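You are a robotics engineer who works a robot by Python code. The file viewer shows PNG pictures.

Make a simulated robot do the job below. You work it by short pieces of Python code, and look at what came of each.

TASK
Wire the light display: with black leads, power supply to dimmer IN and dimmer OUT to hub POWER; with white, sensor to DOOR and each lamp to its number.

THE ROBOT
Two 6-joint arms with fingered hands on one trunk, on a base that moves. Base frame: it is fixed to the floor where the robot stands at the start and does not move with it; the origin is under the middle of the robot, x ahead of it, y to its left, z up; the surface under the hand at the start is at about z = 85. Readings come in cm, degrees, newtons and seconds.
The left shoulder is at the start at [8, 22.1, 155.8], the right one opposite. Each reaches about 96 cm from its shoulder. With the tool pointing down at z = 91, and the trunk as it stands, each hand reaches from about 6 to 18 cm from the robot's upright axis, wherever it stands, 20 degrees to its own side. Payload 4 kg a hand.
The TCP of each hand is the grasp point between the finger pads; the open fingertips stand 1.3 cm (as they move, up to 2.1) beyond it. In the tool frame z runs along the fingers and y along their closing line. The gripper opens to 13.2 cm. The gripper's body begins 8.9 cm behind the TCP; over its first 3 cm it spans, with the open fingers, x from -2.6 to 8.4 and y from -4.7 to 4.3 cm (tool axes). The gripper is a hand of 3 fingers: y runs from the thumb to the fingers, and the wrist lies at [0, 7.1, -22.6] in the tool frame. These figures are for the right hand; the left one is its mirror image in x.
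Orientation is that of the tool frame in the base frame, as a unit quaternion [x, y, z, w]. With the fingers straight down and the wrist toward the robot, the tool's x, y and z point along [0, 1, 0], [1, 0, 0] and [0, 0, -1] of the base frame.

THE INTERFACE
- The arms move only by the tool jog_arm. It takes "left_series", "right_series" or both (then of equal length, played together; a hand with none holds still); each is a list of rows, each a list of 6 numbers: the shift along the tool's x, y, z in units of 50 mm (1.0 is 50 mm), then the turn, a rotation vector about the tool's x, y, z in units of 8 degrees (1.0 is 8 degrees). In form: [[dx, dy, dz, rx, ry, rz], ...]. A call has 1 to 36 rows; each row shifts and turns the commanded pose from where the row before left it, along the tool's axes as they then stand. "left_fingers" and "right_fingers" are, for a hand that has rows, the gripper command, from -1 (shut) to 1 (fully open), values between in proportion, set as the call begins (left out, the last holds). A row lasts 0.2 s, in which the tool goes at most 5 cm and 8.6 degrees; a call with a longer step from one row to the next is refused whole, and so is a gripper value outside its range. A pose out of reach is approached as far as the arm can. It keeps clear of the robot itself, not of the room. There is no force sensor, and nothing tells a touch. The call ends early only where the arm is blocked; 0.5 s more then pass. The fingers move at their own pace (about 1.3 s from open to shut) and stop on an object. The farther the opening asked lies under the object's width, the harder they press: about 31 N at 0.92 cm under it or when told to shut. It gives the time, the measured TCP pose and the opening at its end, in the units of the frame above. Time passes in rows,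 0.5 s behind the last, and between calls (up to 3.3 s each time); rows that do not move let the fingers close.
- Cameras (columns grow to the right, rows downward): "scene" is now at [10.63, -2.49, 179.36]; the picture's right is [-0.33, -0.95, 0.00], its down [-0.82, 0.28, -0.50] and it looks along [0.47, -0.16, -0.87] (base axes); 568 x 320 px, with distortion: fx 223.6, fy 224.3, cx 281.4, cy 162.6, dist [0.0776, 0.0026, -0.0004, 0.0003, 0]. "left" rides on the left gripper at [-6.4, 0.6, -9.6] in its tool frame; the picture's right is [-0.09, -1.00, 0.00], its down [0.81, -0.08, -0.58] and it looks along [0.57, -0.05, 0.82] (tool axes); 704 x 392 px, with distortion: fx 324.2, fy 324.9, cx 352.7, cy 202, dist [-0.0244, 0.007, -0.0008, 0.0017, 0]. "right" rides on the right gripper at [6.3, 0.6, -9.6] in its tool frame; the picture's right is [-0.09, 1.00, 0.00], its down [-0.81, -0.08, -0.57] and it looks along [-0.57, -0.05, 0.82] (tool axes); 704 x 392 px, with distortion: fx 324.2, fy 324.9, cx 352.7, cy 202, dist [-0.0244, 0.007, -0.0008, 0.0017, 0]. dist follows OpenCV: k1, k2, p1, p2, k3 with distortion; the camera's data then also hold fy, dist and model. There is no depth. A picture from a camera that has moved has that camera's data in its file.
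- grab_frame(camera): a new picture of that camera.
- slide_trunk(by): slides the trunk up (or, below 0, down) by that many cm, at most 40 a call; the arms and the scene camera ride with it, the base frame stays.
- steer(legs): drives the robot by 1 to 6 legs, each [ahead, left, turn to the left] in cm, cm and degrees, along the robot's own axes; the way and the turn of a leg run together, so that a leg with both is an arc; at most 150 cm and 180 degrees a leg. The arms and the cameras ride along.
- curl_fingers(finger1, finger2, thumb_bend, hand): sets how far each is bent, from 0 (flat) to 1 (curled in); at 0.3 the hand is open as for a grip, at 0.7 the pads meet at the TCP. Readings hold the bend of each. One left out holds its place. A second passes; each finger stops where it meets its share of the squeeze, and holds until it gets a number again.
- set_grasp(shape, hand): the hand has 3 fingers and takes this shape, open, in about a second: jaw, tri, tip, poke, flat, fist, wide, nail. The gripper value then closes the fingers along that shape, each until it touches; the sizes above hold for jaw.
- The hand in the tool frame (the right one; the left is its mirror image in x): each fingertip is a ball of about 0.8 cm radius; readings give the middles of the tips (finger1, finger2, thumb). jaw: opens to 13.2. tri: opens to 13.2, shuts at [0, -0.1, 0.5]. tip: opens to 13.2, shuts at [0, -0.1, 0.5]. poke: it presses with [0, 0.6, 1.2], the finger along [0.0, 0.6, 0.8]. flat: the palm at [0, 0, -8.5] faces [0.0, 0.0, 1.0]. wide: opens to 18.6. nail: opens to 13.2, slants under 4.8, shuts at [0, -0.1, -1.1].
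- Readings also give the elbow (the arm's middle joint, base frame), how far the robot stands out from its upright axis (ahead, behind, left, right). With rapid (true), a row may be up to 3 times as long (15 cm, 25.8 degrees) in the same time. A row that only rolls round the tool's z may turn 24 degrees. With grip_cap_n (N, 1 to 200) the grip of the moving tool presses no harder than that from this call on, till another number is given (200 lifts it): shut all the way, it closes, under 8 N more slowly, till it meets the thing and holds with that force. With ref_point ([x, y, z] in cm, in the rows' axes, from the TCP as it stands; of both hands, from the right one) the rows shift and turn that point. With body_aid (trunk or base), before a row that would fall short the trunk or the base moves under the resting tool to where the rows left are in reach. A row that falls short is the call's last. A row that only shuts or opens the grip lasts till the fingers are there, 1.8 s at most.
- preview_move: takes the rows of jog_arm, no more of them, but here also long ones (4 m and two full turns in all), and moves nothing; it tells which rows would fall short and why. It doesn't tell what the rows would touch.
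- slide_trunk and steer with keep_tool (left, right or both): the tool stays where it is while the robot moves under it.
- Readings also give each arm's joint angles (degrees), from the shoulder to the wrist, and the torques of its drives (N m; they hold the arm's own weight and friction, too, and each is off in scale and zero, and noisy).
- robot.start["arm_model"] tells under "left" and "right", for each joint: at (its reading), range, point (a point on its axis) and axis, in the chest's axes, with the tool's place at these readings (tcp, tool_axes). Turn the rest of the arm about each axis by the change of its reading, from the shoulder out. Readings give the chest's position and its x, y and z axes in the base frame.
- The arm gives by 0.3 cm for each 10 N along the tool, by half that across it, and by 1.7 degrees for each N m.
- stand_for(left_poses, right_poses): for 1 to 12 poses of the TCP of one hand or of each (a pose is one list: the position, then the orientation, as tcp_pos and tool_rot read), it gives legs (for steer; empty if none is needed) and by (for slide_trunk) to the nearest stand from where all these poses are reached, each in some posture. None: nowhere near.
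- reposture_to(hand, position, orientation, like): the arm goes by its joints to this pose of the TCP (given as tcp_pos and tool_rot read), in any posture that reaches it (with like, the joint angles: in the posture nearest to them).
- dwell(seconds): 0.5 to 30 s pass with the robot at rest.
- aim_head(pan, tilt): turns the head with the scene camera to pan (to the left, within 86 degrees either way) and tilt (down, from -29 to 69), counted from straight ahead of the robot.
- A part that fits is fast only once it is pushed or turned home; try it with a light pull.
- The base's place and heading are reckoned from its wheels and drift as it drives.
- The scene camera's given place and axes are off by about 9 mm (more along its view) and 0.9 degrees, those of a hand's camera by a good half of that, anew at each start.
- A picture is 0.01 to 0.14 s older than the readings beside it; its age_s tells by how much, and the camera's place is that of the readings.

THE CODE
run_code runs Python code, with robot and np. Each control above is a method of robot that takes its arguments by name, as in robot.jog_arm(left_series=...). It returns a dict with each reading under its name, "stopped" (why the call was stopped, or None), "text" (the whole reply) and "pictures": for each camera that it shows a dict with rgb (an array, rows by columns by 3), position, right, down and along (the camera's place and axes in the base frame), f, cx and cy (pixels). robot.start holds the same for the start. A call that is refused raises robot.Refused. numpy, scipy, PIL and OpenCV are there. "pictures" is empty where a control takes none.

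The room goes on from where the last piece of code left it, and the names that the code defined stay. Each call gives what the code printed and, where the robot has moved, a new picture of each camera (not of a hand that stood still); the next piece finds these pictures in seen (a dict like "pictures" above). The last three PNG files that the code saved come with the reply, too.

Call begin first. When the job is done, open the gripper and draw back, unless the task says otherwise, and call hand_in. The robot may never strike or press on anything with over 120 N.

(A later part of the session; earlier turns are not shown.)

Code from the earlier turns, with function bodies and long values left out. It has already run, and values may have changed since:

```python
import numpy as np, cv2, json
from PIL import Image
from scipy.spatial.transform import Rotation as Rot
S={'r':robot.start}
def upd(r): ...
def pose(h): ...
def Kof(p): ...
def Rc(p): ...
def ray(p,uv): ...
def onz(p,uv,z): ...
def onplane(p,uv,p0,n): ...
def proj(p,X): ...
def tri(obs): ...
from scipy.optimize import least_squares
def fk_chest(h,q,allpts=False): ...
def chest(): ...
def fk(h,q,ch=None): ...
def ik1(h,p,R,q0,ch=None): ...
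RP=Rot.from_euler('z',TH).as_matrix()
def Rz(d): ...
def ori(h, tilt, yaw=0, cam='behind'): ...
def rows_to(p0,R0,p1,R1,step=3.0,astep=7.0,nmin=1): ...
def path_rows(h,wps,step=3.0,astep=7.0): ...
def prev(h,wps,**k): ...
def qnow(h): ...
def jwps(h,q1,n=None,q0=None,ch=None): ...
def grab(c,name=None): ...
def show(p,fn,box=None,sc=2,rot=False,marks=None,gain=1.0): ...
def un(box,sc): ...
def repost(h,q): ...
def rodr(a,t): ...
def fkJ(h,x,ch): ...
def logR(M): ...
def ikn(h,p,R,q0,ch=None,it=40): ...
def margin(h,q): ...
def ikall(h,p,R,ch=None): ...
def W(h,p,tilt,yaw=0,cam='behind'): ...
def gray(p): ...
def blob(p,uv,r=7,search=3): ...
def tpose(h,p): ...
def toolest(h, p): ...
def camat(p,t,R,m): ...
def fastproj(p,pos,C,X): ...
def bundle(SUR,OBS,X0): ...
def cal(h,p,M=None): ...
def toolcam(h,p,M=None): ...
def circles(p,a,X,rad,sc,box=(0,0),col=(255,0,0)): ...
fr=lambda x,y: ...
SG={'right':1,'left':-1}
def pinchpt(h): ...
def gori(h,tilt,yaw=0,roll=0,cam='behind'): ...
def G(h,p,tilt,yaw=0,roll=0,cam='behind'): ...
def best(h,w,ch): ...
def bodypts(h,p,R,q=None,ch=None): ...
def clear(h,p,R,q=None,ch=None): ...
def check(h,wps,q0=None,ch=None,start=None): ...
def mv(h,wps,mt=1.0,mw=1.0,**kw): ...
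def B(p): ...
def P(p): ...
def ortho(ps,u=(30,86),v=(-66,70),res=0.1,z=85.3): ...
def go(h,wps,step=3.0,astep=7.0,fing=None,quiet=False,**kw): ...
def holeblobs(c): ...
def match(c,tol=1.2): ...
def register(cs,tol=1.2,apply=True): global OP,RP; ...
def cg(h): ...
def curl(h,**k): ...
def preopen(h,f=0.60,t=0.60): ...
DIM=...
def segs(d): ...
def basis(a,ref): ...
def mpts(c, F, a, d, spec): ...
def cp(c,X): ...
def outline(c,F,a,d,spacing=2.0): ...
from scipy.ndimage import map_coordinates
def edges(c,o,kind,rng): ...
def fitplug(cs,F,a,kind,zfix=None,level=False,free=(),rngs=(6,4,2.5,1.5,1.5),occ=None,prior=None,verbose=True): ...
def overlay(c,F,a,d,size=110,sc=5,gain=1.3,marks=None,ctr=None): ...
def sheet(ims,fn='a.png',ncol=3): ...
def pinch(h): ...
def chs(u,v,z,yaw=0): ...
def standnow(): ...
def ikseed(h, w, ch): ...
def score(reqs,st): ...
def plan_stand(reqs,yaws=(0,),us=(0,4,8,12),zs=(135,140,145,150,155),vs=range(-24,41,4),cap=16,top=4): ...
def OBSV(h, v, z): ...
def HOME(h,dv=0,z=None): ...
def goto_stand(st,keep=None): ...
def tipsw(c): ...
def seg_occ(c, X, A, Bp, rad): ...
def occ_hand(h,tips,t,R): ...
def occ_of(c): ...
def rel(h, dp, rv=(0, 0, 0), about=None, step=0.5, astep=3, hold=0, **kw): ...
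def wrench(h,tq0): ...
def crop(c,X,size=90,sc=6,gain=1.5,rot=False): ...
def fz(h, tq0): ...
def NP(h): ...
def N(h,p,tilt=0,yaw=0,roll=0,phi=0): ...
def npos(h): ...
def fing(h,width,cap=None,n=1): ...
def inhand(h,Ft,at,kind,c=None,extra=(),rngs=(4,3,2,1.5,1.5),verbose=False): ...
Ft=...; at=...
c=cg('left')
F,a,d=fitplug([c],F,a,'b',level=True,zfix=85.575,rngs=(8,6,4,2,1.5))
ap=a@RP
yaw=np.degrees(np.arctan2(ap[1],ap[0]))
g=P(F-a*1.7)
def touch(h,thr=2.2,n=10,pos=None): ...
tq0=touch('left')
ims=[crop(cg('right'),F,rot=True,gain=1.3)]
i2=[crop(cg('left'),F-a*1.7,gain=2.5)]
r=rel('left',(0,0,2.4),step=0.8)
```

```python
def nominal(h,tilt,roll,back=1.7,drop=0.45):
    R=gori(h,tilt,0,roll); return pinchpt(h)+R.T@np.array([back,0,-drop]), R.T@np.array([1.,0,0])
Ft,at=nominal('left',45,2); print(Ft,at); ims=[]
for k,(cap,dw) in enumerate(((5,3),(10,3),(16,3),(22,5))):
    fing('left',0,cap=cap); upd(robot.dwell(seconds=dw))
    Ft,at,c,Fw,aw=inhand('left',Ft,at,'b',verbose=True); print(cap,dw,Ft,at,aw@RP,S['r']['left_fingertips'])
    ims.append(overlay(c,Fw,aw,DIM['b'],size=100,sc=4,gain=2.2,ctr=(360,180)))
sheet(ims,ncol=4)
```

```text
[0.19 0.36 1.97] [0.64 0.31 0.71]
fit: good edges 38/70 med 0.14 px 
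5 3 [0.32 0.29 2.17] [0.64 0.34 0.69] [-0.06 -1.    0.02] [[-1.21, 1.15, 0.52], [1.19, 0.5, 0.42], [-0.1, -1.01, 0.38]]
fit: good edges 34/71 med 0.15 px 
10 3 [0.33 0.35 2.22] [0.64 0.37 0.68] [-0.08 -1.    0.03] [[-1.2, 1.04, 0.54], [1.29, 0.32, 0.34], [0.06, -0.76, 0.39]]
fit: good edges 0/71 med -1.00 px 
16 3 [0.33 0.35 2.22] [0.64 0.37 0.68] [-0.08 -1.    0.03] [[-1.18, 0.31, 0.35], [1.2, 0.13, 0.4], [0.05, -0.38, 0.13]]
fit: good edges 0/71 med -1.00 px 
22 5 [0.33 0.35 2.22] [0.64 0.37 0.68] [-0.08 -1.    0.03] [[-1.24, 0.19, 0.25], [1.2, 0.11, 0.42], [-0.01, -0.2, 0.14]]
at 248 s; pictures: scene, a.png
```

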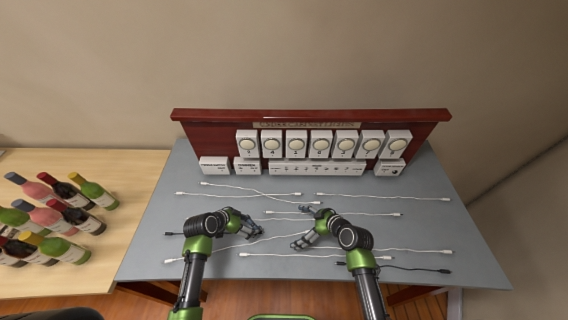

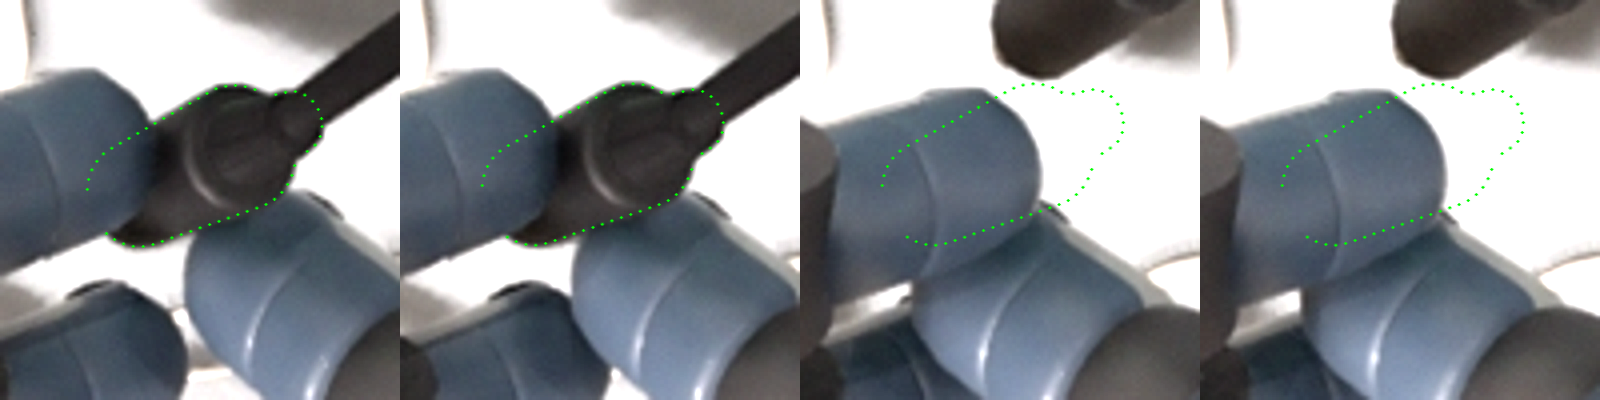

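```python
KZ={'w':85.565,'b':85.57}
def locate(c,Fg,yawg,kind,rad=2.0,dyaw=25):
    # coarse search on the table by the edge score, then the fine fit
    d=DIM[kind]; g=cv2.GaussianBlur(gray(c).astype(np.float32),(0,0),1.0); g=np.log(g+10)
    L=d['L'];r=d['r']; ss=np.linspace(-L+0.25,-0.25,7); best=[]
    for y in np.arange(yawg-dyaw,yawg+dyaw+.1,5):
        a=RP@Rz(y)[:,0]; F0=B([Fg[0],Fg[1],KZ[kind]]); o=outline(c,F0,a,d,3.0); o=o[o[:,0]>=2]; X=mpts(c,F0,a,d,o[:,:3])
        du,dv=np.meshgrid(np.arange(-rad,rad+.01,0.1),np.arange(-rad,rad+.01,0.1)); D=np.c_[du.ravel(),dv.ravel(),0*du.ravel()]@RP.T
        uv=cp(c,(X[None]+D[:,None]).reshape(-1,3)).reshape(len(D),-1,2); n=o[None,:,5:7]*2.2
        smp=lambda q: map_coordinates(g,[q[...,1],q[...,0]],order=1,mode='nearest')
        e=(smp(uv-n)-smp(uv+n))*(1 if kind=='w' else -1); s=np.clip(e,-0.25,0.25).mean(1); i=s.argmax(); best.append((s[i],F0+D[i],a))
    s,F,a=max(best,key=lambda b:b[0])
    F,a,d=fitplug([c],F,a,kind,level=True,zfix=KZ[kind],rngs=(4,3,2,1.5)); ap=a@RP
    print('located',P(F),'yaw %.1f score %.2f'%(np.degrees(np.arctan2(ap[1],ap[0])),s)); return F,a
def yawof(a,ref=0):
    ap=a@RP; y=np.degrees(np.arctan2(ap[1],ap[0])); return (y-ref+180)%360-180+ref
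def look(h,Fg,yawg,kind,tilt=25,**k):
    if S['r'][h+'_shape']!='jaw': upd(robot.set_grasp(shape='jaw',hand=h))
    w=G(h,np.array([Fg[0],Fg[1],91.5])-1.0*Rz(yawg)[:,0],tilt,yawg)
    mv(h,[(w[0]+[0,0,4],w[1]),w] if np.linalg.norm(pose(h)[0][:2]-w[0][:2])>6 else [w],fing=-0.5,quiet=True,grip_cap_n=30); c=cg(h); F,a=locate(c,Fg,yawg,kind,**k)
    return F,a,c
TILT=48;ROLL=2
IH={}
def pick(h,F,a,kind,back=1.9,tilt=None,roll=None,width=1.7,lift=3):
    tilt=TILT if tilt is None else tilt; roll=ROLL if roll is None else roll
    yaw=yawof(a,90*SG[h]); g=P(F-a*back)
    mv(h,[G(h,(g[0],g[1],88.5),tilt,yaw,roll)],mt=0,fing=-1+width/6.6,quiet=True)
    c=cg(h); F2,a2,_=fitplug([c],F,a,kind,level=True,zfix=KZ[kind],rngs=(5,3,2,1.5),verbose=False)
    dF=(F2-F)@RP; 
    if np.linalg.norm(dF)<0.5: g=g+dF*0.5
    e=g-pinch(h); rel(h,(e[0],e[1],86.55-pinch(h)[2]),step=0.7)
    e=g-pinch(h)
    if np.hypot(e[0],e[1])>0.12: rel(h,(e[0]*0.7,e[1]*0.7,0))
    tq0=touch(h)
    fing(h,0,cap=5); rel(h,(0,0,-0.08)); print('closed',S['r'][h+'_fingertips'],pinch(h),'fz %.1f'%fz(h,tq0))
    rel(h,(0,0,lift),step=0.8)
    Ft,at=nominal(h,tilt,roll,back); Ft,at,c,Fw,aw=inhand(h,Ft,at,kind,verbose=True,rngs=(6,4,3,2,1.5)); IH[h]=(Ft,at,kind); grip_report(h)
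    return overlay(c,Fw,aw,DIM[kind],size=110,sc=5,gain=2 if kind=='b' else 1.2,ctr=(352-8*SG[h],180))
def grip_report(h):
    Ft,at,kind=IH[h]; T=np.array(S['r'][h+'_fingertips']); R=gori(h,TILT,0,ROLL); m=(T[0]+T[2])/2; s=(Ft-m)@at
    print('in hand: back %.2f off(u,v,z)'%s,R@(Ft-s*at-m),'axis',R@at,'tips dist %.2f'%np.linalg.norm(T[0]-T[2]))
F,a,c=look('left',(51.5,19.7),-90,'b')
im=overlay(c,F,a,DIM['b'],gain=2)
sheet([im,pick('left',F,a,'b')])
```

```text
fit: good edges 86/107 med 0.06 px 
located [51.81 19.62 85.57] yaw -91.6 score 0.24
touch 3 [51.93 21.49 86.07] 3.8
closed [[-1.22, 1.19, 0.65], [1.19, 0.27, 0.49], [0.05, -0.79, 0.51]] [51.83 21.45 86.27] fz 2.5
fit: good edges 38/68 med 0.20 px 
in hand: back 1.85 off(u,v,z) [ 0.01  0.21 -0.53] axis [ 1.   -0.02  0.02] tips dist 2.40
at 258 s; pictures: scene, left, a.png
```

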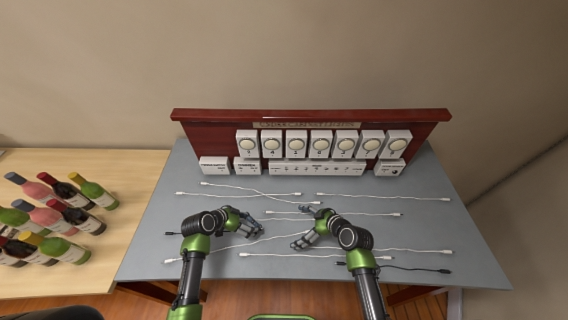

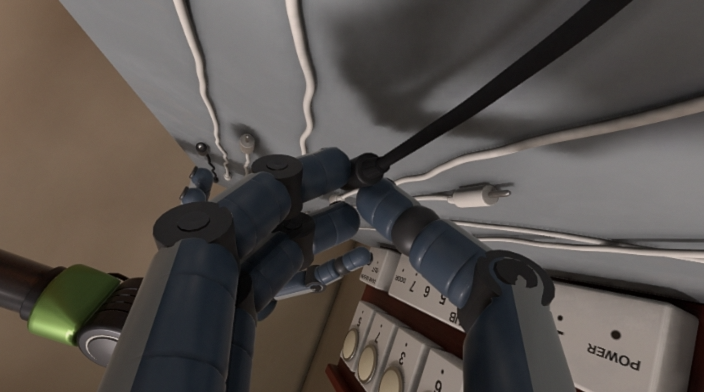

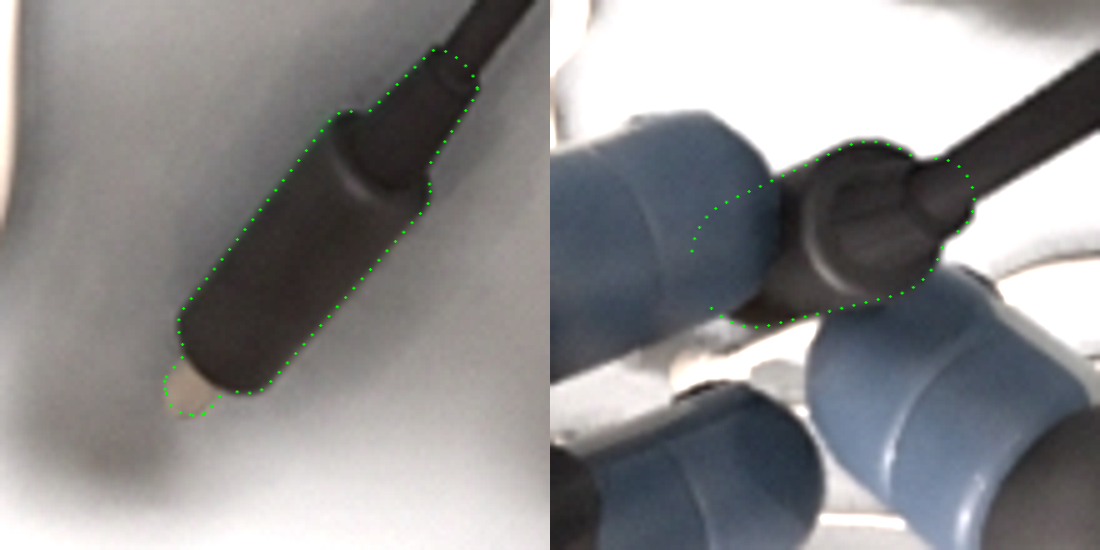

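```python
def plugpose(h,tipP,roll=8,yaw=0,pitch=0):
    # tool pose that puts the pin's tip at tipP with the plug along +u
    Ft,at,kind=IH[h]; R0=gori(h,TILT,yaw,roll); want=Rz(yaw)@np.array([np.cos(np.radians(pitch)),0,np.sin(np.radians(pitch))]); cur=R0@at
    ax=np.cross(cur,want); R=Rot.from_rotvec(ax/(np.linalg.norm(ax)+1e-12)*np.arcsin(min(1,np.linalg.norm(ax)))).as_matrix()@R0; R=RP@R
    return (B(tipP)-R@(Ft+at*DIM[kind]['pl']),R)
mv('right',[W('right',(54,2,98),45,75)],quiet=True)
w=[G('left',(53,24,93),TILT,-75,2),G('left',(60,29,93),TILT,-30,6),plugpose('left',(70,30.73,91))]
print(check('left',w)); mv('left',w,step=1.5,astep=4)
w=[W('right',(64,17,96),42,66)]; print(check('right',w)); mv('right',w)
cr=cg('right'); Ft,at,kind=IH['left']
Ft1,at1,c,Fw,aw=inhand('left',Ft,at,kind,verbose=True); print(Ft,Ft1,at,at1)
Ft2,at2,c,Fw2,aw2=inhand('left',Ft1,at1,kind,c=c,extra=[cr],verbose=True); print(Ft2,at2)
sheet([overlay(c,Fw2,aw2,DIM[kind],gain=2),overlay(cr,Fw2,aw2,DIM[kind],gain=1.6,size=55,sc=10)])
```

```text
{'margin': 25.4, 'jump': 10.7, 'err': 0.0, 'minq6': 53, 'table': 4.29, 'wall': 9.13, 'q': array([-18.1,   2.1,   0. ,  94.5, -49.4, -87.2, -32.8])}
left pinch at [67.   30.43 91.85] err [-0.12 -0.03  0.33] ang 0.2 q [-18, 1, 0, 96, -50, -88, -33]
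{'margin': 22.5, 'jump': 7.0, 'err': 0.0, 'minq6': 49, 'table': 9.0, 'wall': 6.48, 'q': array([ -24.4,    2.7,    0. ,  100.6,  -10.7,  -49. , -112.8])}
right pinch at [64.03 17.06 94.77] err [ 0.05  0.21 -0.49] ang 0.2 q [-25, 2, 0, 101, -12, -49, -112]
fit: good edges 17/70 med 0.17 px 
[0.3  0.23 2.25] [-0.38  0.35  1.01] [0.6  0.32 0.73] [0.61 0.22 0.76]
fit: good edges 45/149 med 0.50 px 
[-1.38  0.65 -0.92] [0.6  0.22 0.76]
at 267 s; pictures: scene, right, left, a.png
```

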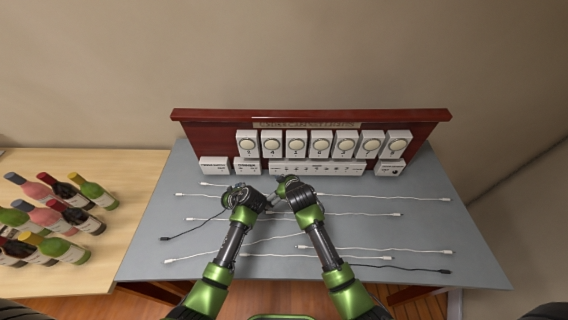

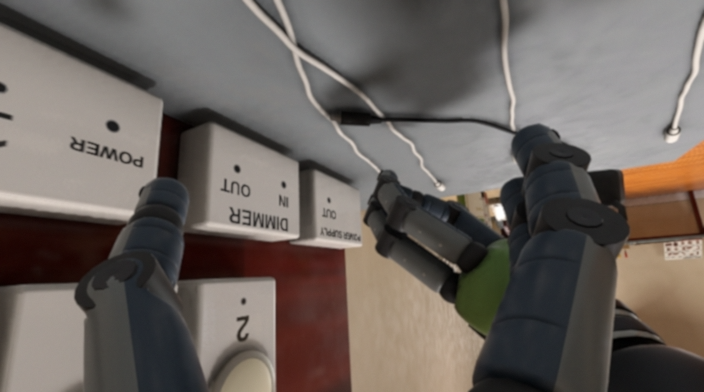

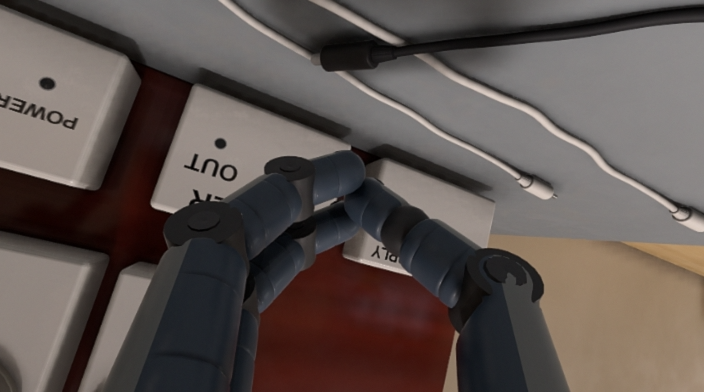

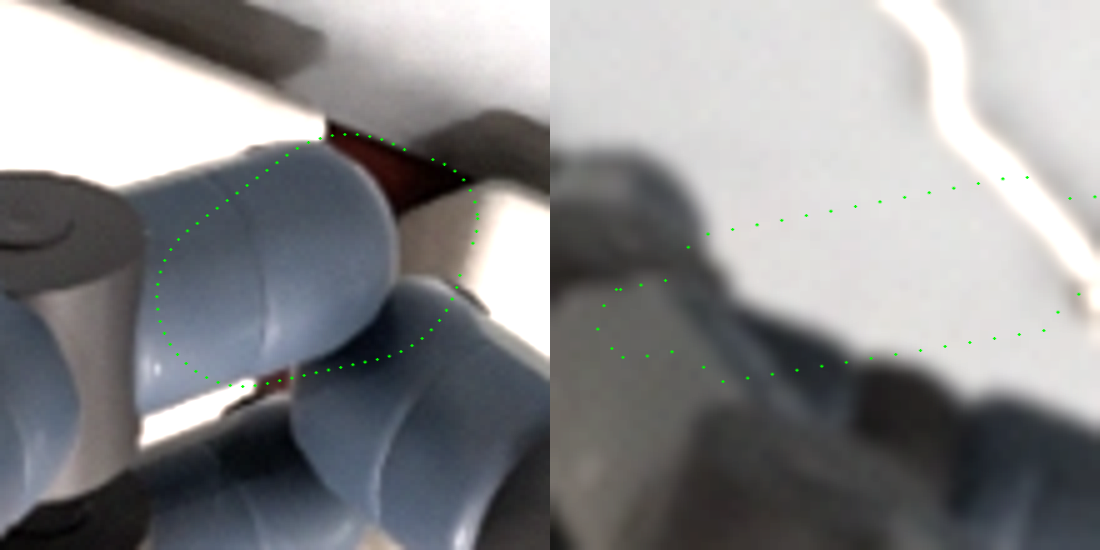

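```python
F0,e=tri([(c,(326,58)),(cr,(340,118))]); R0,e2=tri([(c,(372,56)),(cr,(368,119))]); print(P(F0),e,P(R0),e2)
F,a,d=fitplug([c,cr],F0,F0-R0,'b',rngs=(6,4,3,2,1.5)); print(P(F),a@RP)
ims=[overlay(c,F,a,d,gain=2),overlay(cr,F,a,d,gain=1.6,size=55,sc=10)]
mv('right',[W('right',(58,4,100),42,60)],quiet=True)
upd(robot.set_grasp(shape='nail',hand='left')); fing('left',2.3,cap=30)
yaw=yawof(a); g=P(F-a*1.8)
w=[N('left',(g[0]-1,g[1],92),8,yaw)]; print(check('left',w)); mv('left',w)
c2=cg('left'); F,a,d=fitplug([c,cr,c2],F,a,'b',rngs=(4,3,2,1.5)); print(P(F),a@RP)
ims.append(overlay(c2,F,a,d,gain=2)); sheet(ims)
```

```text
[70.04 28.62 85.84] [array([ 0.2, -1.7]), array([-0.2,  0.9])] [68.19 30.22 85.84] [array([ 0.6, -3.3]), array([-0.4,  1.5])]
fit: good edges 139/162 med 0.30 px 
[70.67 28.77 85.54] [ 0.74 -0.67  0.04]
{'margin': 29.7, 'jump': 8.1, 'err': 0.0, 'minq6': 73, 'table': 5.91, 'wall': 4.72, 'q': array([  -8.8,   13.3,    0. ,   88. ,  -29.9,  -73.5, -119.1])}
left pinch at [68.09 30.43 90.01] err [ 0.03  0.19 -0.35] ang 0.1 q [-9, 12, 0, 89, -30, -74, -119]
fit: good edges 155/253 med 0.31 px 
[70.62 28.76 85.57] [ 0.74 -0.67  0.03]
at 275 s; pictures: scene, right, left, a.png
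```

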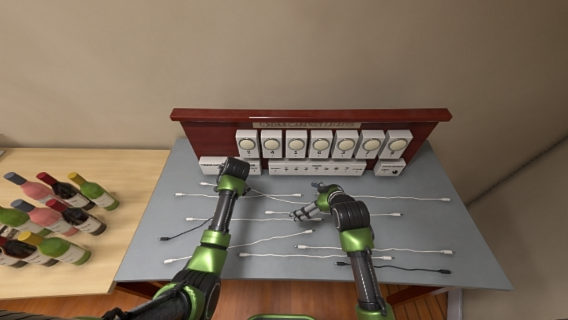

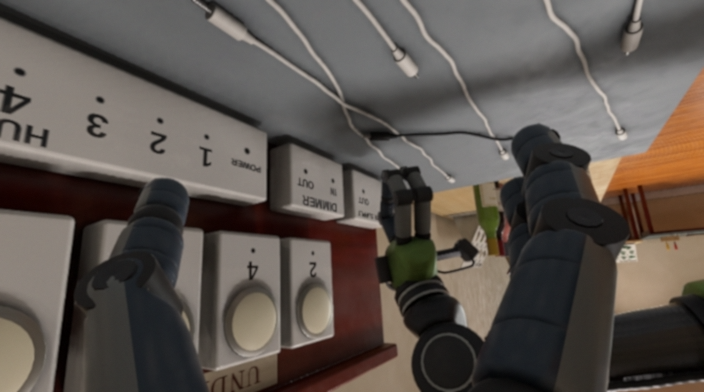

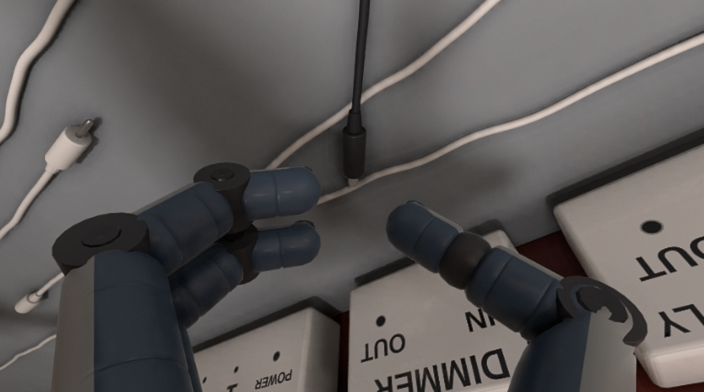

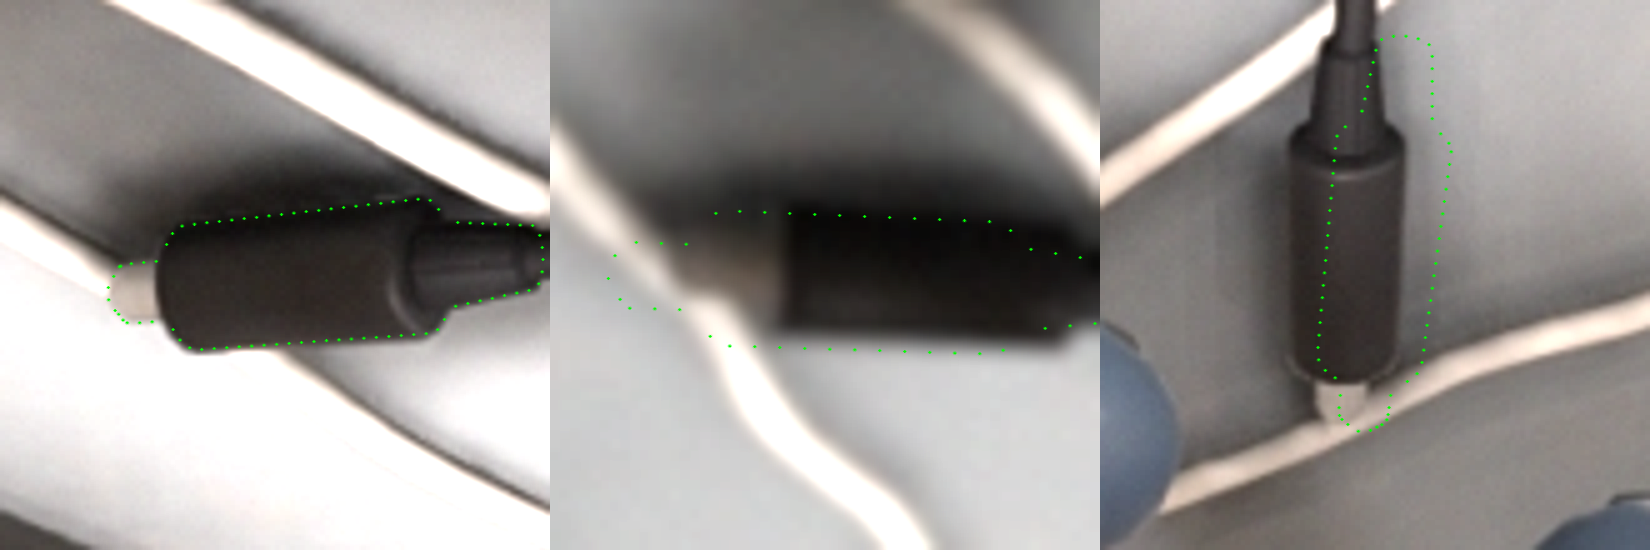

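```python
def HOME(h,dv=0,z=None): 
    s=standnow(); o=Rz(s[3])@np.array([50,-SG[h]*(24+dv),0]); return G(h,(s[0]+o[0],s[1]+o[1],z or max(102,s[2]-41)),40,20*SG[h]+s[3])
def home(h,via=(),**k):
    mv(h,list(via)+[HOME(h,**k)],quiet=True)
rel('left',(-4,0,5),step=2.5); home('left'); home('right')
reqs=[('right',N('right',p,0,90)) for p in ((68.8,4.5,86),(68.8,4.5,92),(64.5,-3.5,86),(64,-44,87),(71,-42,87),(71,-42,92))]
st=plan_stand(reqs)
```

```text
now [  7.8   11.67 145.8   -0.04] -56 []
at 281 s; pictures: scene, right, left
```

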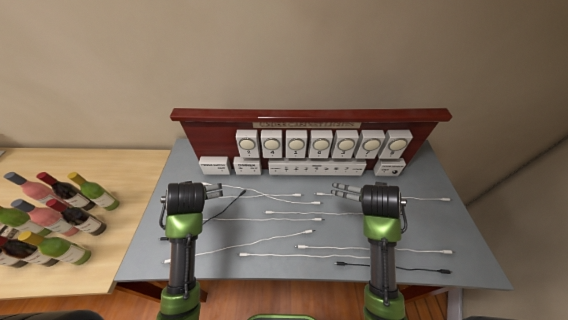

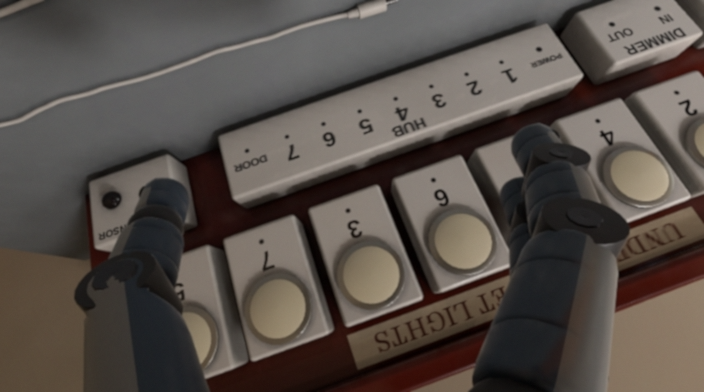

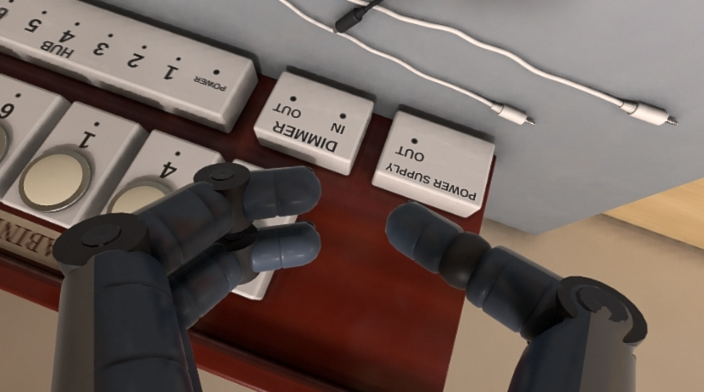

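```python
for z in (155,145,135):
  ch=chs(8,0,z); print('chest z',z,'cols v=',(-50,-40,-30,-20,-10,0,10,20))
  for yaw,tilt,u,zz in ((90,8,45,86),(90,8,57,86),(90,8,68,86),(-90,8,45,86),(-90,8,57,86),(-90,8,68,86),(135,8,55,86),(0,12,76,90),(0,12,76,100.7),(0,12,64,102)):
    print('  yaw',yaw,'u',u,'z',zz,[int(score([('right',N('right',(u,v,zz),tilt,yaw))],(8,0,z,0))) for v in (-50,-40,-30,-20,-10,0,10,20)])
```

```text
chest z 155 cols v= (-50, -40, -30, -20, -10, 0, 10, 20)
  yaw 90 u 45 z 86 [-72, -62, -46, -14, 24, 38, 44, 38]
  yaw 90 u 57 z 86 [-65, -52, -35, -12, 12, 32, 34, 12]
  yaw 90 u 68 z 86 [-50, -51, -33, -13, 7, 23, -9, -50]
  yaw -90 u 45 z 86 [9, 2, -2, -4, -2, 2, 12, -50]
  yaw -90 u 57 z 86 [-50, 10, 4, 3, 6, -50, -50, -50]
  yaw -90 u 68 z 86 [-50, -50, -50, -50, -50, -50, -50, -50]
  yaw 135 u 55 z 86 [-106, -94, -83, -71, -57, -42, -27, -16]
  yaw 0 u 76 z 90 [-50, -50, 6, -3, -50, -50, -50, -50]
  yaw 0 u 76 z 100.7 [26, 36, 33, 27, 23, 4, -50, -50]
  yaw 0 u 64 z 102 [40, 32, 24, 16, 10, 6, 6, -50]
chest z 145 cols v= (-50, -40, -30, -20, -10, 0, 10, 20)
  yaw 90 u 45 z 86 [-61, -52, -36, -10, 19, 38, 48, 46]
  yaw 90 u 57 z 86 [-52, -41, -27, -8, 10, 27, 40, 43]
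  yaw 90 u 68 z 86 [-50, -37, -23, -8, 6, 21, 35, 11]
  yaw -90 u 45 z 86 [-6, -13, -19, -21, -19, -14, -7, 4]
  yaw -90 u 57 z 86 [-2, -10, -15, -16, -14, -8, 3, -50]
  yaw -90 u 68 z 86 [-50, -50, 0, 0, -50, -50, -50, -50]
  yaw 135 u 55 z 86 [-92, -82, -72, -60, -46, -32, -20, -9]
  yaw 0 u 76 z 90 [24, 35, 34, 28, 24, 0, -50, -50]
  yaw 0 u 76 z 100.7 [36, 27, 21, 15, 11, 10, -50, -50]
  yaw 0 u 64 z 102 [27, 19, 12, 5, 0, -4, -5, 0]
chest z 135 cols v= (-50, -40, -30, -20, -10, 0, 10, 20)
  yaw 90 u 45 z 86 [-51, -42, -29, -7, 16, 23, 33, 32]
  yaw 90 u 57 z 86 [-43, -33, -21, -6, 9, 23, 34, 41]
  yaw 90 u 68 z 86 [-40, -30, -18, -6, 6, 18, 29, 37]
  yaw -90 u 45 z 86 [-19, -27, -35, -38, -35, -29, -21, -11]
  yaw -90 u 57 z 86 [-17, -25, -30, -33, -31, -25, -16, -1]
  yaw -90 u 68 z 86 [-4, -14, -20, -21, -18, -10, -50, -50]
  yaw 135 u 55 z 86 [-81, -71, -61, -50, -38, -26, -15, -6]
  yaw 0 u 76 z 90 [36, 28, 21, 16, 12, 11, -50, -50]
  yaw 0 u 76 z 100.7 [24, 16, 10, 5, 1, 0, 3, -50]
  yaw 0 u 64 z 102 [15, 7, 1, -5, -10, -13, -14, -11]
at 281 s; pictures: none, as the robot has not moved
```

```python
def reg2(tol=2): return register([cg('left'),cg('right')],tol=tol)
goto_stand((10,-2,140,0)); reg2()
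def nlook(h,Fg,yawg,kind,tilt=5,z=91,**k):
    if S['r'][h+'_shape']!='nail': upd(robot.set_grasp(shape='nail',hand=h))
    w=N(h,np.array([Fg[0],Fg[1],z])-2.0*Rz(yawg)[:,0],tilt,yawg)
    mv(h,[(w[0]+[0,0,4],w[1]),w] if np.linalg.norm(pose(h)[0][:2]-w[0][:2])>6 else [w],fing=-1+2.3/6.6,quiet=True,grip_cap_n=30); c=cg(h); F,a=locate(c,Fg,yawg,kind,**k)
    return F,a,c
F,a,c=nlook('left',(64.3,-4.6),-90,'w')
sheet([overlay(c,F,a,DIM['w'])])
```

```text
stand [  9.95  -2.09 140.02  -0.01] [52.8, 29.0, 32.6, 32.6]
register [['H7', 'H6', 'H5', 'H4', 'H3', 'H2', 'H1', 'HP', 'L6', 'DO', 'DI', 'PS', 'L2'], ['HP', 'H1', 'H2', 'H3', 'H4', 'H5', 'H6', 'H7', 'HD', 'L1', 'L6', 'S', 'L7', 'L5']] d [-0.07  0.08 -0.07  0.14] rms 0.36
fit: good edges 92/108 med 0.24 px 
located [64.58 -3.92 85.81] yaw -90.3 score 0.25
at 288 s; pictures: scene, right, left, a.png
```

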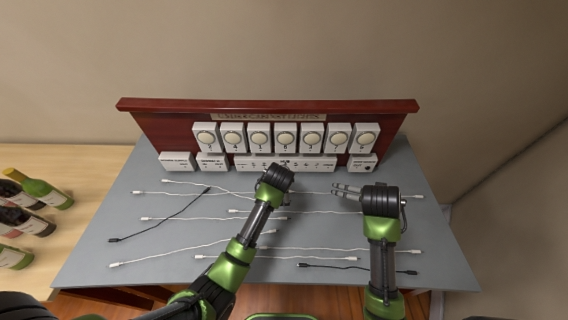

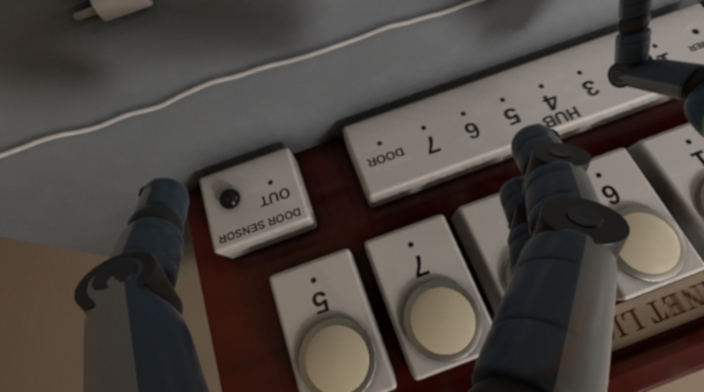

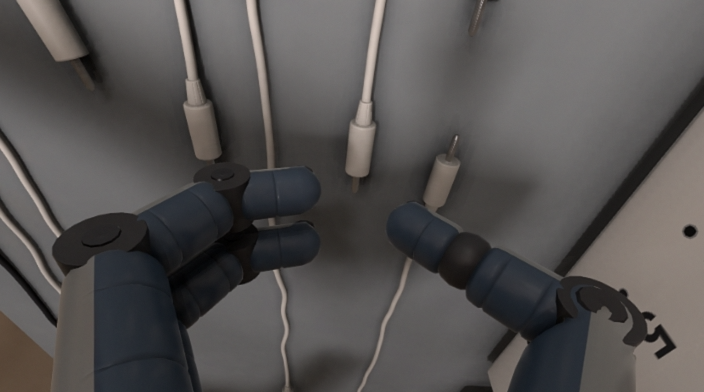

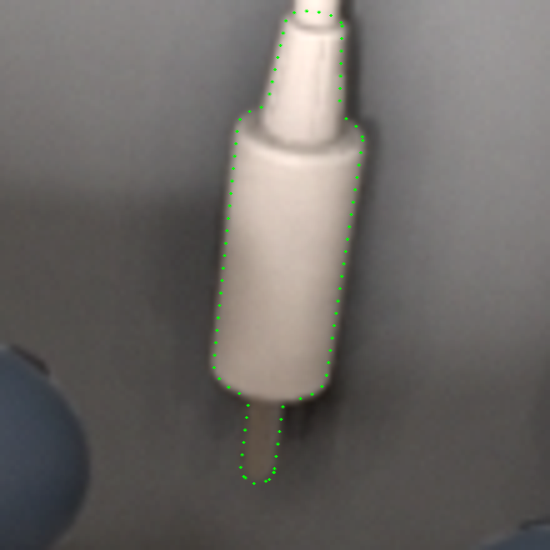

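```python
def fitplug(cs,F,a,kind,zfix=None,level=False,free=(),rngs=(6,4,2.5,1.5,1.5),occ=None,prior=None,verbose=True,extra=None):
    F=np.array(F,float);a=np.array(a,float);a/=np.linalg.norm(a);d=dict(DIM[kind]); nc=len(cs); nf=len(free)
    for rng in rngs:
        dat=[]
        for c in cs:
            o=outline(c,F,a,d); off,w=edges(c,o,kind,rng)
            if occ: w=w*~occ(c,o,mpts(c,F,a,d,o[:,:3]))
            w=w*~((o[:,0]==3)&(o[:,1]<0.02))     # the cord leaves there
            dat.append((c,o,o[:,3:5]+off[:,None]*o[:,5:7],w))
        e1,e2=basis(a,np.array([0.01,0.02,1.])); sc=max(0.3,rng/5)
        def un(x):
            aa=a+x[3]*e1+x[4]*e2; dd=dict(d)
            for k,v in zip(free,x[5:5+nf]): dd[k]+=v
            return F+x[:3],aa/np.linalg.norm(aa),dd
        def raw(x):
            FF,aa,dd=un(x); return [((cp(c,mpts(c,FF,aa,dd,o[:,:3]))-tg)*o[:,5:7]).sum(1)+x[5+nf+i]*(o[:,0]>=2) for i,(c,o,tg,w) in enumerate(dat)]
        def res(x):
            FF,aa,dd=un(x); out=[w*np.sign(e)*sc*np.sqrt(np.log1p((e/sc)**2)) for e,(c,o,tg,w) in zip(raw(x),dat)]+[x[:5+nf]*0.5,x[5+nf:]*3]
            if zfix is not None: out.append([(FF[2]-zfix)*60])
            if level: out.append([aa[2]*200])
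            if prior: out.append(prior(FF,aa))
            return np.concatenate(out)
        s=least_squares(res,np.zeros(5+nf+nc),max_nfev=20); E=raw(s.x); F,a,d=un(s.x)
    S['fit']=[(int(((w>0.5)&(np.abs(e)<0.7)).sum()),len(w)) for e,(c,o,tg,w) in zip(E,dat)]
    if verbose: print('fit inliers',S['fit'],'bias',s.x[5+nf:],{k:round(d[k],3) for k in free} if free else '')
    return F,a,d
F,a=locate(c,(64.5,-4),-90,'w')
def nnominal(h,tilt,roll,back,drop,phi=0):
    R=RP.T@N(h,(0,0,0),tilt,0,roll,phi)[1]; return NP(h)+R.T@np.array([back,0,-drop]), R.T@np.array([1.,0,0])
def npick(h,F,a,kind,back=1.9,tilt=8,roll=0,width=2.0,lift=2.4,flip=False,cap=5):
    yaw=yawof(a,90*SG[h]-(180*SG[h] if flip else 0))+(180*SG[h] if flip else 0); g=P(F-a*back)
    mv(h,[N(h,(g[0],g[1],88.3),tilt,yaw,roll)],mt=0,fing=-1+width/6.6,quiet=True)
    e=g-npos(h); rel(h,(e[0],e[1],86.65+0.021*tilt-npos(h)[2]),step=0.7)
    c=cg(h); e=g-P(c['t']+c['R']@NP(h))
    if np.hypot(e[0],e[1])>0.12: rel(h,(e[0]*0.8,e[1]*0.8,0))
    tq0=touch(h,pos=npos)
    fing(h,0,cap=cap); c=cg(h); print('closed',S['r'][h+'_fingertips'],P(c['t']+c['R']@NP(h)),'fz %.1f'%fz(h,tq0))
    Ft0,at0=c['R'].T@(F-c['t']),c['R'].T@a; Ft0[1]=-0.1
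    rel(h,(0,0,lift),step=0.8)
    Ft,at,c,Fw,aw=inhand(h,Ft0,at0,kind,verbose=True,rngs=(6,4,3,2,1.5)); IH[h]=(Ft,at,kind); print('expected',Ft0,at0,'got',Ft,at,S['r'][h+'_fingertips'])
    return overlay(c,Fw,aw,DIM[kind],size=150,sc=3.7,gain=2 if kind=='b' else 1.2,ctr=(352,205))
sheet([npick('left',F,a,'w',back=1.9,tilt=8,roll=-2)])
```

```text
fit inliers [(88, 108)] bias [0.41] 
located [64.6  -4.07 85.57] yaw -90.3 score 0.25
touch 7 [64.79 -2.16 86.05] 4.7
closed [[-1.27, 1.11, -1.17], [1.23, 1.09, -1.06], [-0.02, -1.1, -1.31]] [64.78 -2.16 85.92] fz 2.5
fit inliers [(31, 115)] bias [0.04] 
expected [ 1.84 -0.1  -0.5 ] [ 0.99 -0.    0.14] got [ 1.42 -0.18 -0.8 ] [ 0.97 -0.05  0.24] [[-1.27, 1.11, -1.17], [1.23, 1.09, -1.06], [-0.02, -1.1, -1.31]]
at 296 s; pictures: scene, left, a.png
```

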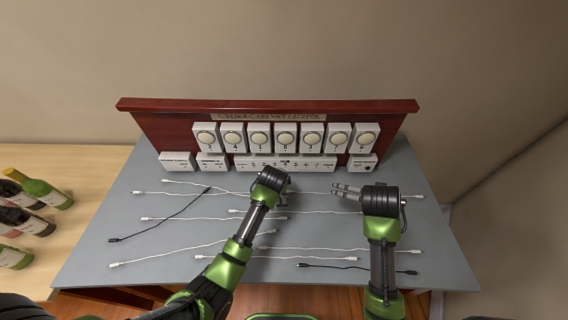

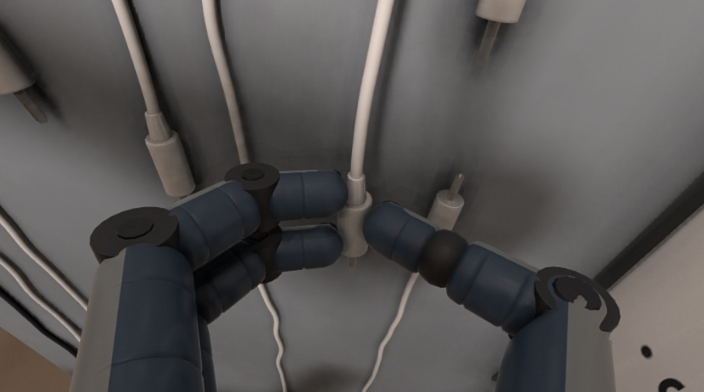

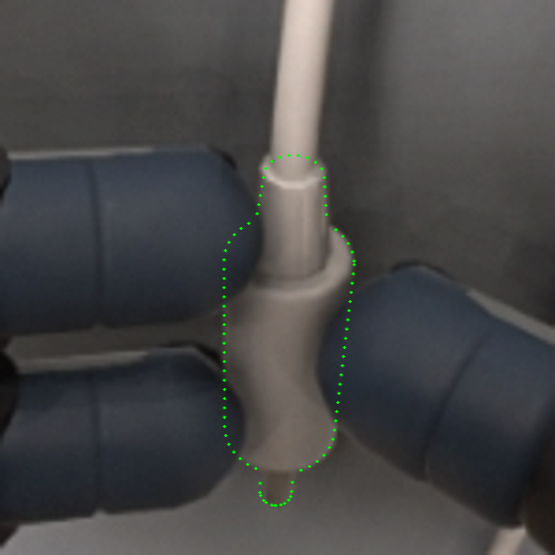

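```python
def held(h,upd_=True,size=150):
    Ft,at,kind=IH[h]; Ft2,at2,c,Fw,aw=inhand(h,Ft,at,kind,rngs=(5,3,2,1.5)); print('held',Ft2,at2,S['fit'],'tips',S['r'][h+'_fingertips'])
    if upd_: IH[h]=(Ft2,at2,kind)
    return overlay(c,Fw,aw,DIM[kind],size=size,sc=3.7*150/size,gain=2 if kind=='b' else 1.2,ctr=(352,205))
mv('right',[G('right',(52,-46,108),40,0)],quiet=True)
fing('left',0,cap=8); ims=[held('left')]
mv('left',[N('left',(64,-18,89),8,-90)],step=1.5); ims.append(held('left'))
sheet(ims)
```

```text
held [ 1.55 -0.21 -0.66] [ 0.97 -0.06  0.22] [(34, 115)] tips [[-1.27, 1.11, -1.17], [1.23, 1.09, -1.06], [-0.02, -1.1, -1.31]]
left pinch at [ 64.06 -17.76  87.66] err [ 0.05 -0.13  0.3 ] ang 0.4 q [-42, 23, 0, 79, -22, -68, -133]
held [ 1.42 -0.19 -0.77] [ 0.97 -0.05  0.26] [(22, 116)] tips [[-1.27, 1.11, -1.17], [1.23, 1.09, -1.06], [-0.02, -1.1, -1.31]]
at 301 s; pictures: scene, right, left, a.png
```

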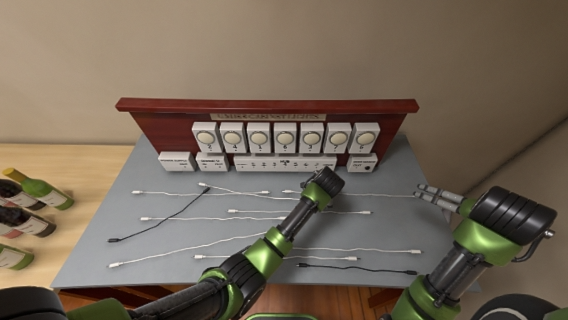

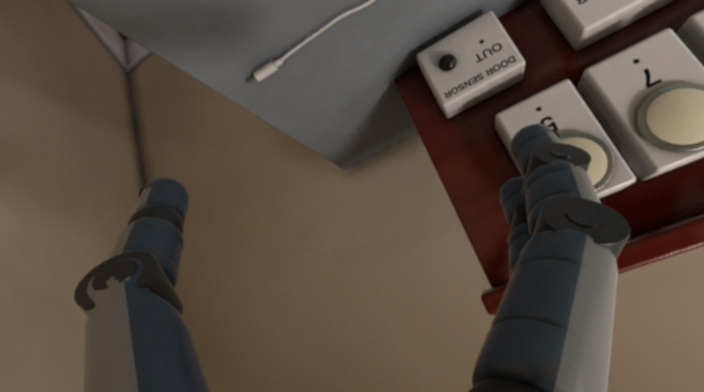

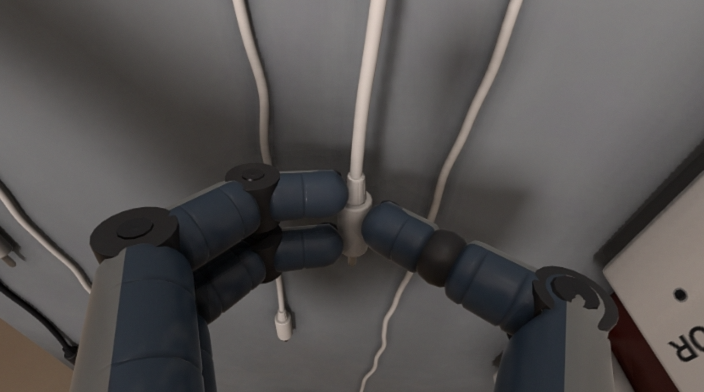

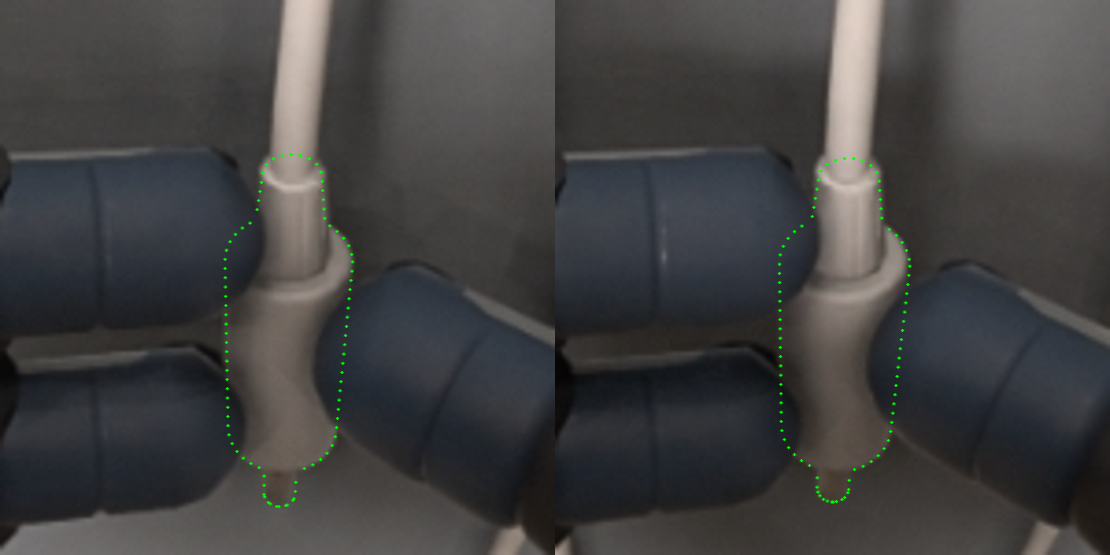

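```python
r=upd(robot.steer(legs=[[0,-22,0]])); print(standnow()); im=held('left')
mv('left',[N('left',(64,-44,88),8,-88)],step=1.5)
def putdown(h,z=86.25):
    rel(h,(0,0,z-npos(h)[2]),step=0.7); fing(h,2.2); rel(h,(0,0,6),step=2)
putdown('left')
def overview(fn='a.png',**k): 
    p=grab('scene'); Image.fromarray(ortho(p,**k)).save(fn); return p
home('left'); overview(); sheet([im],'b.png')
```

```text
[  9.99 -24.07 140.15  -0.2 ]
held [ 1.53 -0.22 -0.69] [ 0.97 -0.06  0.22] [(52, 115)] tips [[-1.27, 1.11, -1.17], [1.23, 1.09, -1.06], [-0.02, -1.1, -1.31]]
left pinch at [ 63.91 -43.47  86.39] err [-0.08  0.16  0.03] ang 0.3 q [-45, 28, 0, 70, -26, -66, -126]
at 313 s; pictures: scene, right, left, a.png, b.png
```

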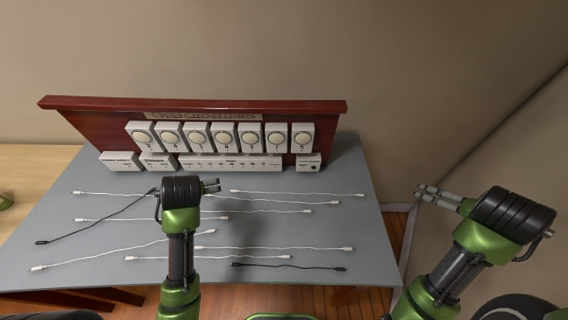

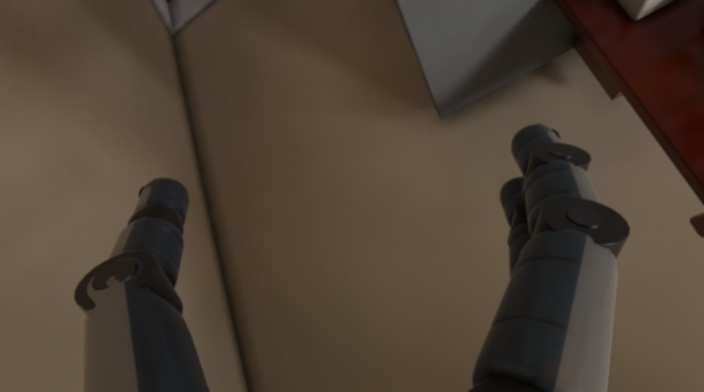

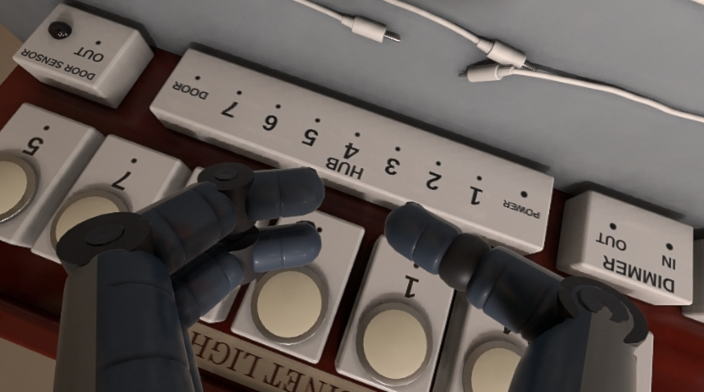

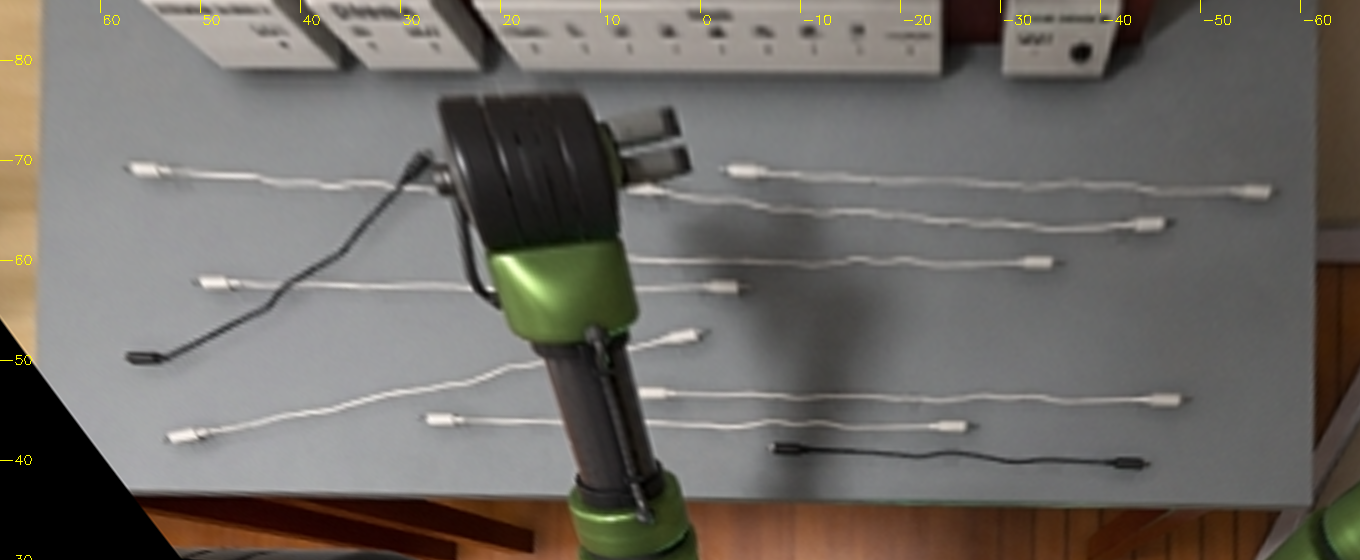

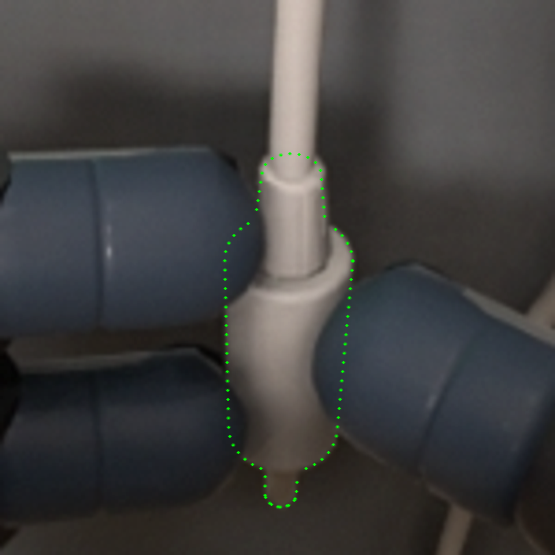

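```python
register([cg('left')],tol=2)
mv('right',[G('right',(48,-66,118),40,0)],quiet=True)
F,a,c=nlook('left',(63.7,-46),-90,'w'); ims=[overlay(c,F,a,DIM['w'],size=111)]
ims.append(npick('left',F,a,'w',back=2.0,tilt=14,roll=-3))
fing('left',0,cap=8); ims.append(held('left')); sheet(ims)
```

```text
register [['S', 'HD', 'H7', 'H6', 'H5', 'L5', 'H4', 'H3', 'L7', 'H2', 'H1', 'HP', 'DO', 'DI']] d [-0.07  0.26 -0.05 -0.02] rms 0.16
Traceback (most recent call last):
  File "code55", line 3, in <module>
    mv('right',[G('right',(48,-66,118),40,0)],quiet=True)
    ~~^^^^^^^^^^^^^^^^^^^^^^^^^^^^^^^^^^^^^^^^^^^^^^^^^^^
  File "code24", line 32, in mv
    if c['margin']<1 or c['err']>0.1 or c['jump']>35 or c['table']<mt or c['wall']<mw: raise RuntimeError('path check failed %s'%c)
                                                                                       ^^^^^^^^^^^^^^^^^^^^^^^^^^^^^^^^^^^^^^^^^^^^
RuntimeError: path check failed {'margin': -15.9, 'jump': 6.8, 'err': 0.0, 'minq6': 112, 'table': 12.5, 'wall': 22.78, 'q': array([  36.2,   14.8,    0. ,  154.7,  -23.5, -130.9, -109.3])}
at 313 s; pictures: none, as the robot has not moved
```

```python
F,a,c=nlook('left',(63.7,-46),-90,'w'); ims=[overlay(c,F,a,DIM['w'],size=111)]
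ims.append(npick('left',F,a,'w',back=2.0,tilt=14,roll=-3))
fing('left',0,cap=8); ims.append(held('left')); sheet(ims)
```

```text
fit inliers [(79, 103)] bias [0.28] 
located [ 64.15 -46.17  85.57] yaw -86.9 score 0.24
touch 7 [ 64.11 -44.25  86.16] 3.0
closed [[-1.25, 1.05, -1.12], [1.16, 1.01, -1.06], [0.01, -1.31, -1.16]] [ 64.08 -44.16  86.13] fz 3.2
fit inliers [(35, 109)] bias [0.04] 
expected [ 1.81 -0.1  -0.08] [0.97 0.   0.24] got [ 1.57 -0.28 -0.48] [ 0.96 -0.08  0.26] [[-1.22, 1.11, -1.09], [1.16, 1.01, -1.06], [-0.03, -1.22, -1.27]]
held [ 1.59 -0.29 -0.51] [ 0.97 -0.09  0.24] [(27, 111)] tips [[-1.19, 1.0, -1.23], [1.16, 1.01, -1.06], [0.01, -1.07, -1.22]]
at 326 s; pictures: scene, left, a.png
```

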